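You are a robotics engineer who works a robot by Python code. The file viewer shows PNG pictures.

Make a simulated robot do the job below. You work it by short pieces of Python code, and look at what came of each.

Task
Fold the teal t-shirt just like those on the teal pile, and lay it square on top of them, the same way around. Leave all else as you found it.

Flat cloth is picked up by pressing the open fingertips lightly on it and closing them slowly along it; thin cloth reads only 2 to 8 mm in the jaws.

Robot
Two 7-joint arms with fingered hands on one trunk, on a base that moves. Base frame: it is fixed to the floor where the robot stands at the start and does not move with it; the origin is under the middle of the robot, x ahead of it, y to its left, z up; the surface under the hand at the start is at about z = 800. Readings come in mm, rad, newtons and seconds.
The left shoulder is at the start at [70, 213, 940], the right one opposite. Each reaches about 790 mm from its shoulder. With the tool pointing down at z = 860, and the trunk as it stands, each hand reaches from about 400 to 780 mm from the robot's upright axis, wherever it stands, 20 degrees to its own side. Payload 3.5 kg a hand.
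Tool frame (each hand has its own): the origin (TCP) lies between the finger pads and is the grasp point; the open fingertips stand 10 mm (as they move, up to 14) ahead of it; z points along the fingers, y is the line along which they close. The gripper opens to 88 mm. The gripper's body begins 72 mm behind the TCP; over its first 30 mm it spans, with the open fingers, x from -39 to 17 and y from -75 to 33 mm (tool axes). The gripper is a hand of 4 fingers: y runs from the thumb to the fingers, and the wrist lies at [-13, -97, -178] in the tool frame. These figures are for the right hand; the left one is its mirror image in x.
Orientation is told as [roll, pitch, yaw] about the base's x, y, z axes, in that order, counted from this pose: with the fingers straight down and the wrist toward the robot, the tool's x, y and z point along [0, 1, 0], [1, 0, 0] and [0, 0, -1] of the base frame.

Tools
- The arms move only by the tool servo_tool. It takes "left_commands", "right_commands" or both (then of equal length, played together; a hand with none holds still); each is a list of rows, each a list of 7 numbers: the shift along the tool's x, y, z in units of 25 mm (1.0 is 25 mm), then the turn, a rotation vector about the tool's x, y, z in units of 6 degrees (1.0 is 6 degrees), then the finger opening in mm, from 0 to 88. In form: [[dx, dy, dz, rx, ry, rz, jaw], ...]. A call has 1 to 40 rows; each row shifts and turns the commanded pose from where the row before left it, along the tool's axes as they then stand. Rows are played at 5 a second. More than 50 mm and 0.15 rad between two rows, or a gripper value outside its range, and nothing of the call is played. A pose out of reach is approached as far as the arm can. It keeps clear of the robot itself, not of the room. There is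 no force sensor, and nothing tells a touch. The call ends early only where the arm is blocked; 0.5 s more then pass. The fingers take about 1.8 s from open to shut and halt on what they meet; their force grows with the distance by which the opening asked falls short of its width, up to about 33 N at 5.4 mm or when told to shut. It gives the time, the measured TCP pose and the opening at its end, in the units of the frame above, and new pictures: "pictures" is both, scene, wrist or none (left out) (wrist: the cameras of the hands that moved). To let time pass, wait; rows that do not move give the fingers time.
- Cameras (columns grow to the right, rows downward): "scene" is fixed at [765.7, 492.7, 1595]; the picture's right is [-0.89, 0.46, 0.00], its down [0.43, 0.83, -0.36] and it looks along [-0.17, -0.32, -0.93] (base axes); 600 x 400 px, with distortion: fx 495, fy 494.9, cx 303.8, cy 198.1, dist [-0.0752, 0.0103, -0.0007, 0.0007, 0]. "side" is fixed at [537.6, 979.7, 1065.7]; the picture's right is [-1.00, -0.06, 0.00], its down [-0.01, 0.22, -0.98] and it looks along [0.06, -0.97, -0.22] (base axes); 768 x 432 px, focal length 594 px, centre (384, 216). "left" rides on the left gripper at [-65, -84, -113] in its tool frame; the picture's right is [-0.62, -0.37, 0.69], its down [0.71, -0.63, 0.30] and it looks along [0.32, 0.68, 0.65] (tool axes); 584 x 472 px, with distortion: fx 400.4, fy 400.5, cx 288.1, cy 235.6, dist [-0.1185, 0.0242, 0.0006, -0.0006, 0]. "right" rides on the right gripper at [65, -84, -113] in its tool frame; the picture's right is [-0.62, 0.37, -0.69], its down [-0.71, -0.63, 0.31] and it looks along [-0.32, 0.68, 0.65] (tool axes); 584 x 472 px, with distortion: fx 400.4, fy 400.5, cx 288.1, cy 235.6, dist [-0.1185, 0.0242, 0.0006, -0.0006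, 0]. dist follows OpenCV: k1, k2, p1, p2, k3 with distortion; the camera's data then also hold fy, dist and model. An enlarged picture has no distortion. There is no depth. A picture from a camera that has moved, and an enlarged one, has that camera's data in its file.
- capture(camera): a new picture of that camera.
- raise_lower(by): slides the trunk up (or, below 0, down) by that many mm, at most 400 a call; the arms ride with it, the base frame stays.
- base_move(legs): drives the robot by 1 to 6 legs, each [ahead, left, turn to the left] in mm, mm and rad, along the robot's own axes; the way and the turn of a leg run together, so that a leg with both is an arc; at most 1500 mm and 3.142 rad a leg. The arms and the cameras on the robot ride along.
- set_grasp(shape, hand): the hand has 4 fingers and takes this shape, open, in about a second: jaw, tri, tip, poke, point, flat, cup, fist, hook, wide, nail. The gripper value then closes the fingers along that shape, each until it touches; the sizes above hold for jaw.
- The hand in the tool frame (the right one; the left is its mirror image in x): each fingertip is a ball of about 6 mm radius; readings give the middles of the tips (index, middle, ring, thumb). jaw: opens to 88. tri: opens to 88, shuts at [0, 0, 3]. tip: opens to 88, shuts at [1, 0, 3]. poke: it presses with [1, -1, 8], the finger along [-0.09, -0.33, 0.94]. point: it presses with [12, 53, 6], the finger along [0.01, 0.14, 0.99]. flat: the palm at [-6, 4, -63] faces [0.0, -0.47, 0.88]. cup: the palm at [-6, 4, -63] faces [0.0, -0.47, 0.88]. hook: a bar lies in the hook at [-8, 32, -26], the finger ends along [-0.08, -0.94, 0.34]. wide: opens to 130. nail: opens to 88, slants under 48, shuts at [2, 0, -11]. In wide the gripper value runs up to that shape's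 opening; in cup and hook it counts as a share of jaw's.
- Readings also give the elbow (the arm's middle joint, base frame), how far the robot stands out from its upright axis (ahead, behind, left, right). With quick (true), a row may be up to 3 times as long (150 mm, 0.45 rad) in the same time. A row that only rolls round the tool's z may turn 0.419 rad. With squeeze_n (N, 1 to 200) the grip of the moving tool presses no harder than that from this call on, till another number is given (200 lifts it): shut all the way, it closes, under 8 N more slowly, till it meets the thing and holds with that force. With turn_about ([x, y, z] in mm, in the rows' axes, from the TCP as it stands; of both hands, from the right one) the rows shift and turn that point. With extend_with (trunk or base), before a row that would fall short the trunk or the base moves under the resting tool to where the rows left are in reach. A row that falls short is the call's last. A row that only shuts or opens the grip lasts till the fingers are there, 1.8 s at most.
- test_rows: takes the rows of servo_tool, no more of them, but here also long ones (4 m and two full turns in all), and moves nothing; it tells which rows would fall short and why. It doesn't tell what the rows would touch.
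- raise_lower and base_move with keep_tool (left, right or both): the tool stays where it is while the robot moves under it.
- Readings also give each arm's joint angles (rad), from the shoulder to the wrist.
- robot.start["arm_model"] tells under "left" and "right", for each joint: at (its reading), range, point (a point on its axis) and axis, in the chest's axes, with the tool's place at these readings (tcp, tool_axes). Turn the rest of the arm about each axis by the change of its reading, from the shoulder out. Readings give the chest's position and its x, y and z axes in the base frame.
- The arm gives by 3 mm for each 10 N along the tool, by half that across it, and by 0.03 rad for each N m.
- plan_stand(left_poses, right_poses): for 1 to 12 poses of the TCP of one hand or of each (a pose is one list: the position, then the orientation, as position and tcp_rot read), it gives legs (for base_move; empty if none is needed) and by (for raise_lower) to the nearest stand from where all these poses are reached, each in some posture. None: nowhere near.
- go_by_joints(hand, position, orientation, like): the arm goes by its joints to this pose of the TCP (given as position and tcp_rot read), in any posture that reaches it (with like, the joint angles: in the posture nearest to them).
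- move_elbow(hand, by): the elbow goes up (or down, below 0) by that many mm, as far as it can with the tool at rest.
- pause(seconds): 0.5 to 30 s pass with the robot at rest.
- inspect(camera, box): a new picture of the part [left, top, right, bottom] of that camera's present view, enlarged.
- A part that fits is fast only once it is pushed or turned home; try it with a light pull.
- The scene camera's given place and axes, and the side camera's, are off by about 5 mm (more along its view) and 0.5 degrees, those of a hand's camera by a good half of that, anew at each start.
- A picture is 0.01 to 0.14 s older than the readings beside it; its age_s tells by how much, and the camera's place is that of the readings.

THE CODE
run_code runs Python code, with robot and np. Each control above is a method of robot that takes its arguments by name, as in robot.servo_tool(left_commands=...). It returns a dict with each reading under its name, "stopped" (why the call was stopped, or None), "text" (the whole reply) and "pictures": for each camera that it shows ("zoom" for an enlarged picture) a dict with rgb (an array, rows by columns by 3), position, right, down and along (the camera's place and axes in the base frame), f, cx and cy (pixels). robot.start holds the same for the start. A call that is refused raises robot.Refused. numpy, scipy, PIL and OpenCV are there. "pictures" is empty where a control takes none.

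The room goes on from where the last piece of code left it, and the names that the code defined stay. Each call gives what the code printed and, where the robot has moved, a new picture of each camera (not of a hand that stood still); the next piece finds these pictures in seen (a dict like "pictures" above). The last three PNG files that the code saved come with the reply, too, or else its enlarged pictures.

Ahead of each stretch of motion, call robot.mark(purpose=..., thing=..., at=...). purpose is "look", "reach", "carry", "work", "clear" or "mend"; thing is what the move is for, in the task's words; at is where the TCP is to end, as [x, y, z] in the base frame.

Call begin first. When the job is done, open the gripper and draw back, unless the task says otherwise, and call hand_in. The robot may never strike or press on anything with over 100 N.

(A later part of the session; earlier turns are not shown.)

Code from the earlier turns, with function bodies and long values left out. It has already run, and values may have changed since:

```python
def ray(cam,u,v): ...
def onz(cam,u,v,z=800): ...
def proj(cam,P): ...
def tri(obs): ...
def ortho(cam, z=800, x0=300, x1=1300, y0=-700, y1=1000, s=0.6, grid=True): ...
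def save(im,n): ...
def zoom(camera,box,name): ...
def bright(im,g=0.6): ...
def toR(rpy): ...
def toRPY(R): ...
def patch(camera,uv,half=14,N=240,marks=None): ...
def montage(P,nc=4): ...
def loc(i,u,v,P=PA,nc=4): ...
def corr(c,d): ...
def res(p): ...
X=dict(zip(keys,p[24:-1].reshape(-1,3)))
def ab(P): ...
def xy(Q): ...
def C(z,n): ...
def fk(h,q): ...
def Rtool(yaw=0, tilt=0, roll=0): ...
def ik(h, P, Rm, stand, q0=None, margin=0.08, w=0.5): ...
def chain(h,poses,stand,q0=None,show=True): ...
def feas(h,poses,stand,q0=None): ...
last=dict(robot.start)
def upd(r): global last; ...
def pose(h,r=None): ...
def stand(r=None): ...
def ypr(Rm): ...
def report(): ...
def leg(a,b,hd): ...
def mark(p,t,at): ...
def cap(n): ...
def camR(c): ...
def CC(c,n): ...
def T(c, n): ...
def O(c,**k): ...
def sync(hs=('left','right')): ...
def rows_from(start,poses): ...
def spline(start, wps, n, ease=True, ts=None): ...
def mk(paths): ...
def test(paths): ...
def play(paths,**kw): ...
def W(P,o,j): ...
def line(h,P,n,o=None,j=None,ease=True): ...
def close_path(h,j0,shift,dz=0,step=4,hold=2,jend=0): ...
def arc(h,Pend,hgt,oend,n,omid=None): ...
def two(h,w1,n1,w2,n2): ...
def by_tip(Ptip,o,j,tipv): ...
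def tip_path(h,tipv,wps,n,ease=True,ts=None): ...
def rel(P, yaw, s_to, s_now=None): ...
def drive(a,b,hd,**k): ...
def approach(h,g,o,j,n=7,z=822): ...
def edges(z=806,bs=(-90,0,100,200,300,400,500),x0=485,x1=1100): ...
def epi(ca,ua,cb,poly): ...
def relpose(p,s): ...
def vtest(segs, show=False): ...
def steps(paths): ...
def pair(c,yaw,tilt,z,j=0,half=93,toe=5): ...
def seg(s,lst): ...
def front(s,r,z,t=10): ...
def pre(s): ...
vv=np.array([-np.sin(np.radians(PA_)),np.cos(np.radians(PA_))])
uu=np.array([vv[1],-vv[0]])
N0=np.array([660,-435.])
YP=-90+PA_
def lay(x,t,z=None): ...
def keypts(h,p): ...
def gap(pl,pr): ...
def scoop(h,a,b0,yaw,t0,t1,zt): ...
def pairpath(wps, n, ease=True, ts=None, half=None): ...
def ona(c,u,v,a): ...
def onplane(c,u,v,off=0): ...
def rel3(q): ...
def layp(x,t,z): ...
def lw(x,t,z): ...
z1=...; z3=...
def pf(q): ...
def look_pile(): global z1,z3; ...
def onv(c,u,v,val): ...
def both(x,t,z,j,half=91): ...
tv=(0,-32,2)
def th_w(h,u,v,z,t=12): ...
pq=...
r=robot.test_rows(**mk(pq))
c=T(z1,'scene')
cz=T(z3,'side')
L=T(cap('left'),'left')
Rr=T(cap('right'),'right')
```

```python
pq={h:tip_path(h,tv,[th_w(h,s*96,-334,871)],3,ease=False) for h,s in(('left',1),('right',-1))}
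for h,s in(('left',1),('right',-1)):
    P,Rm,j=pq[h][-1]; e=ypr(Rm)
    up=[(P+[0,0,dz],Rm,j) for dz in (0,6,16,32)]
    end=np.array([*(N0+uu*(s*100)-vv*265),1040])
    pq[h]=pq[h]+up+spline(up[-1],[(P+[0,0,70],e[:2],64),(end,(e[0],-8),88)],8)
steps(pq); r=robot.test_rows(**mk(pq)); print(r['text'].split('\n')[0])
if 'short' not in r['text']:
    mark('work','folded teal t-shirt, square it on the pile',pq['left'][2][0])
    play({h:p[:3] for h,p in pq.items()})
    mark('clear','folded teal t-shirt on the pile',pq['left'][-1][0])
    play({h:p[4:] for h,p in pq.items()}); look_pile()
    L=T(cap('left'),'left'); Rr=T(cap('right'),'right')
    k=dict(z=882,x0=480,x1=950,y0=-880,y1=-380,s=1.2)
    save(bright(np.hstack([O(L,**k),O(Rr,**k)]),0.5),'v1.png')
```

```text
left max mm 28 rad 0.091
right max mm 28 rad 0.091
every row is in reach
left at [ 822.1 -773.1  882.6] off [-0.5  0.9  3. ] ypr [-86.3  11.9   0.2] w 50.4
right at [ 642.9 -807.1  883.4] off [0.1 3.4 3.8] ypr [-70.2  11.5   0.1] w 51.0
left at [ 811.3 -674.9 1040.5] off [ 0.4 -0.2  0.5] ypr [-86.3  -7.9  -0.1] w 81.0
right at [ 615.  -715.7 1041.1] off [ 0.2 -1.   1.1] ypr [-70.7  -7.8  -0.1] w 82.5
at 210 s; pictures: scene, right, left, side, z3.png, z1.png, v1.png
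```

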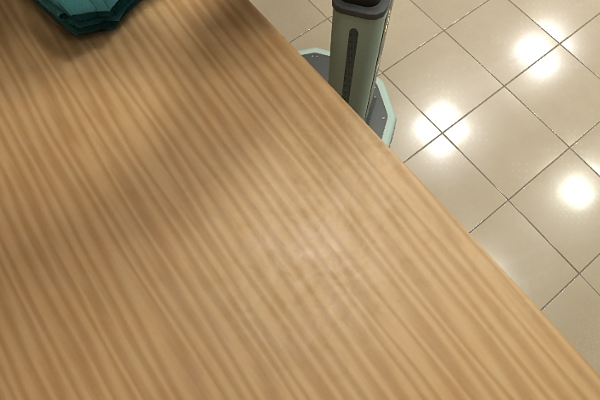

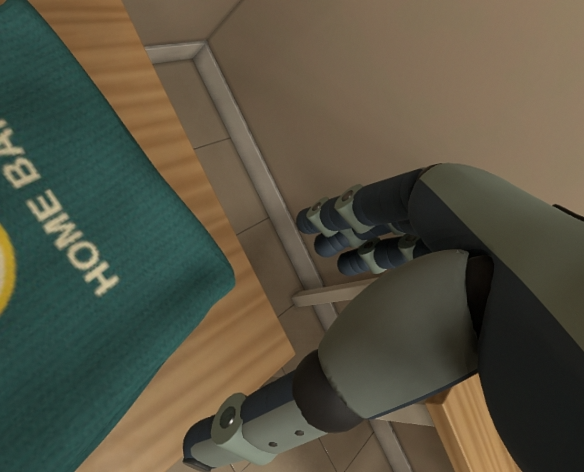

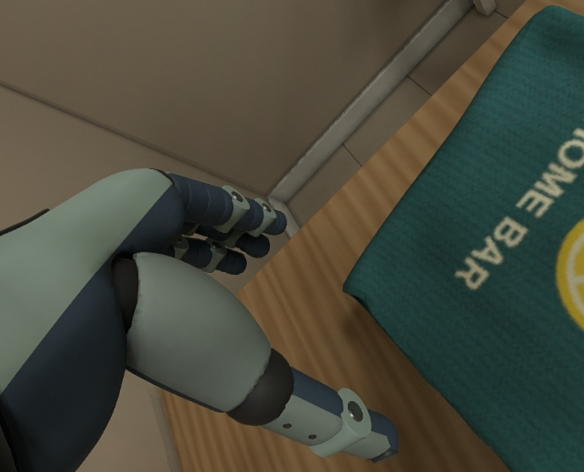

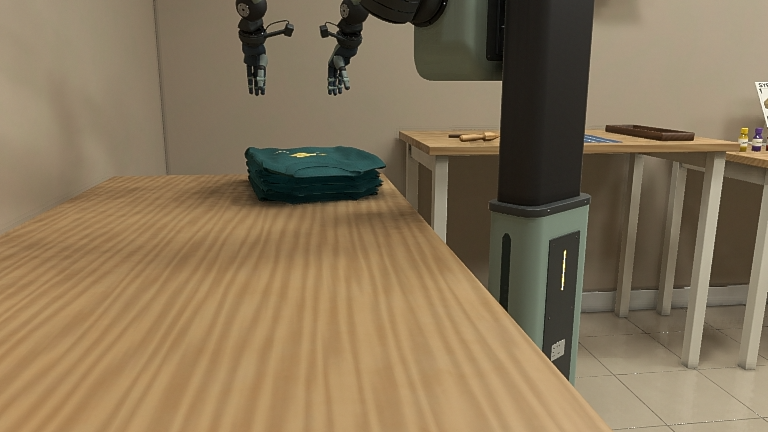

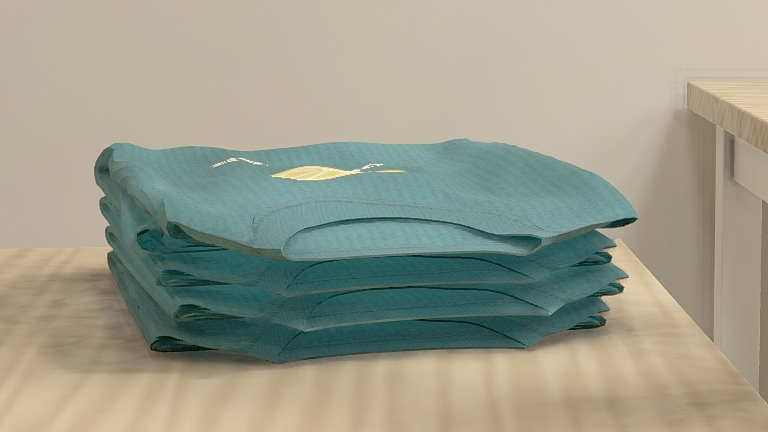

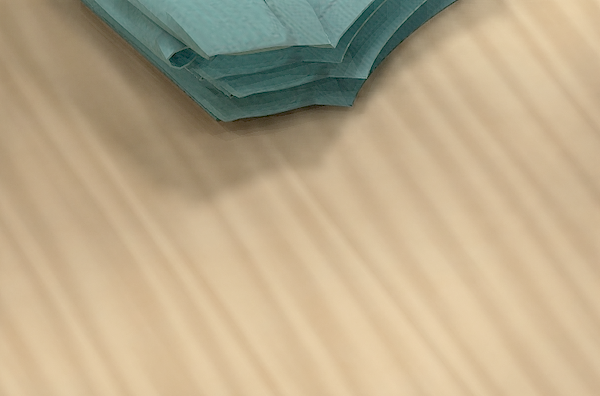

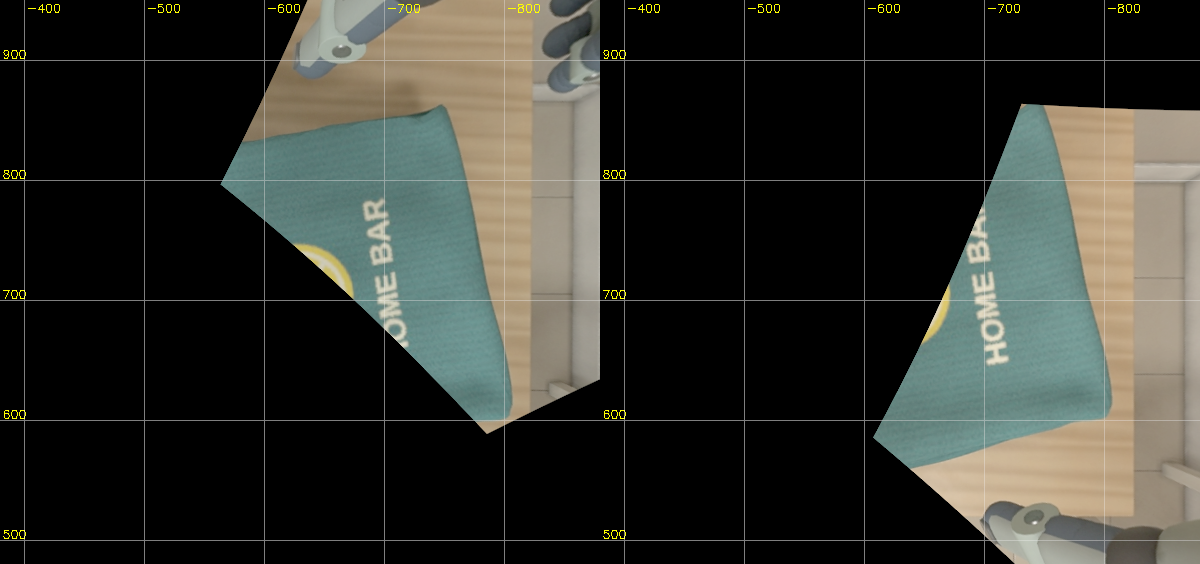

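```python
s=stand(); tgt=(s[0]-150,s[1]+260,s[2])
mark('clear','folded teal t-shirt on the pile',pose('left')[0]+[-150,260,0])
drive(*tgt); look_pile()
L=T(cap('left'),'left'); Rr=T(cap('right'),'right')
k=dict(z=880,x0=480,x1=950,y0=-880,y1=-380,s=1.2)
save(bright(np.hstack([O(L,**k),O(Rr,**k)]),0.5),'v1.png')
c=T(z1,'scene'); cz=T(z3,'side')
for nm,a,b in [('far neck',(335,46),(291,260)),('far shoulder',(207,58),(170,222)),('far hem',(181,59),(148,240))]:
    q,e=tri([(c,*a),(cz,*b)]); print(nm,pf(q),np.round(e,1))
```

```text
stand [ 187.6  -19.8  -55.1 1220.6] t 212.3
left [ 661.2 -416.  1039.8] [-86.3  -7.8  -0.2] w 81.0 q [2.14, 0.47, 0.78, 1.45, 0.62, -0.32, -0.99]
right [ 464.4 -455.4 1042.3] [-70.7  -7.8  -0.1] w 82.5 q [2.23, -0.01, 0.94, 1.66, 1.06, -0.12, 0.3]
far neck [ 73.   10.  865.1] [1.3 1.3]
far shoulder [134.  -20.8 884.7] [1. 1.]
far hem [141.9 -45.3 871.6] [0.3 0.3]
at 213 s; pictures: scene, right, left, side, z3.png, z1.png, v1.png
```

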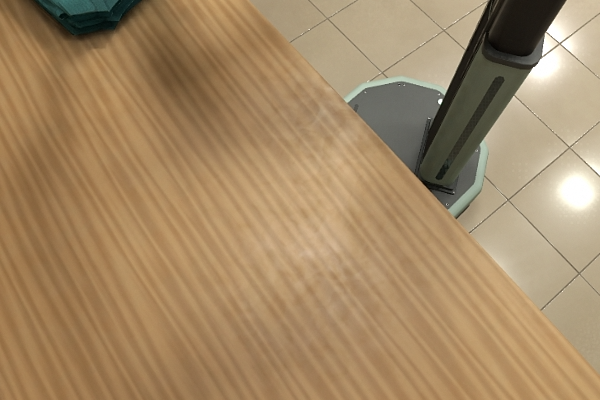

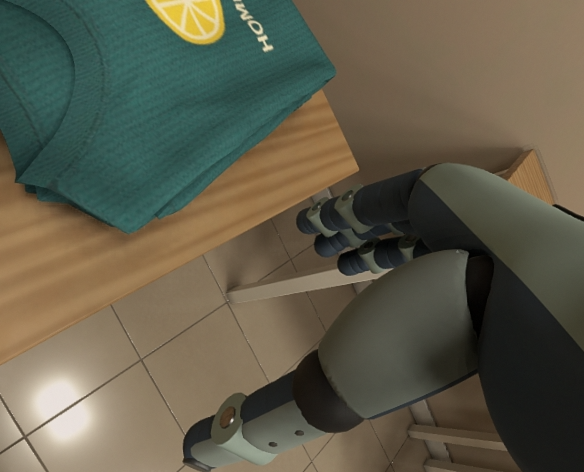

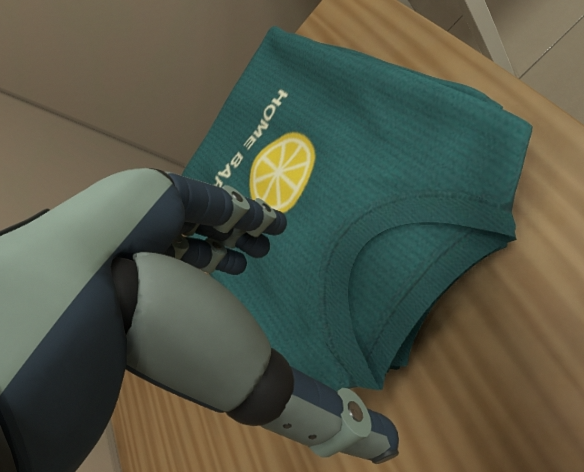

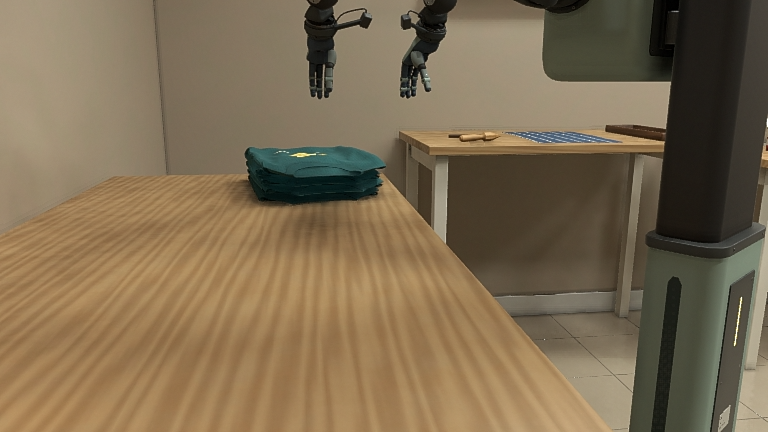

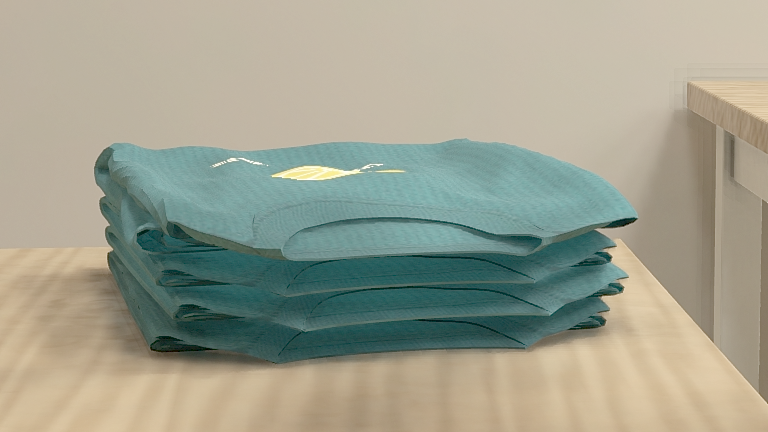

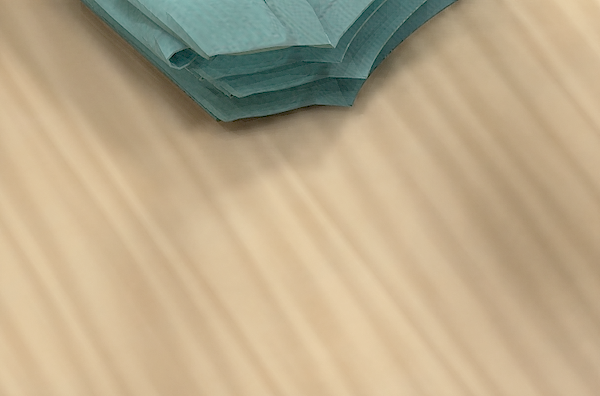

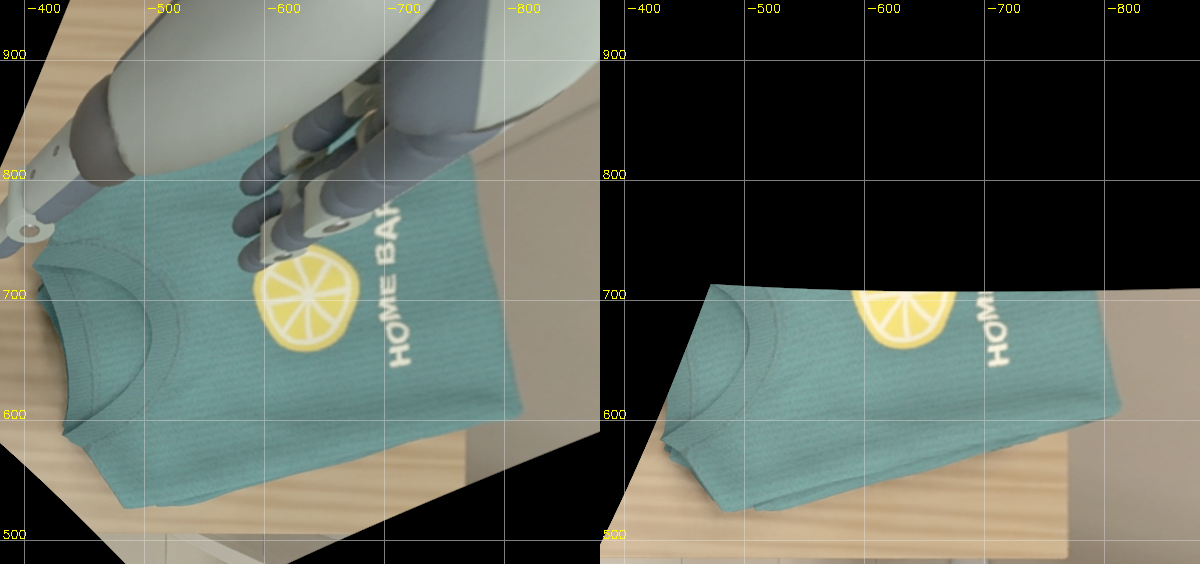

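Request:
hand_in()

```text
Handed in.
```

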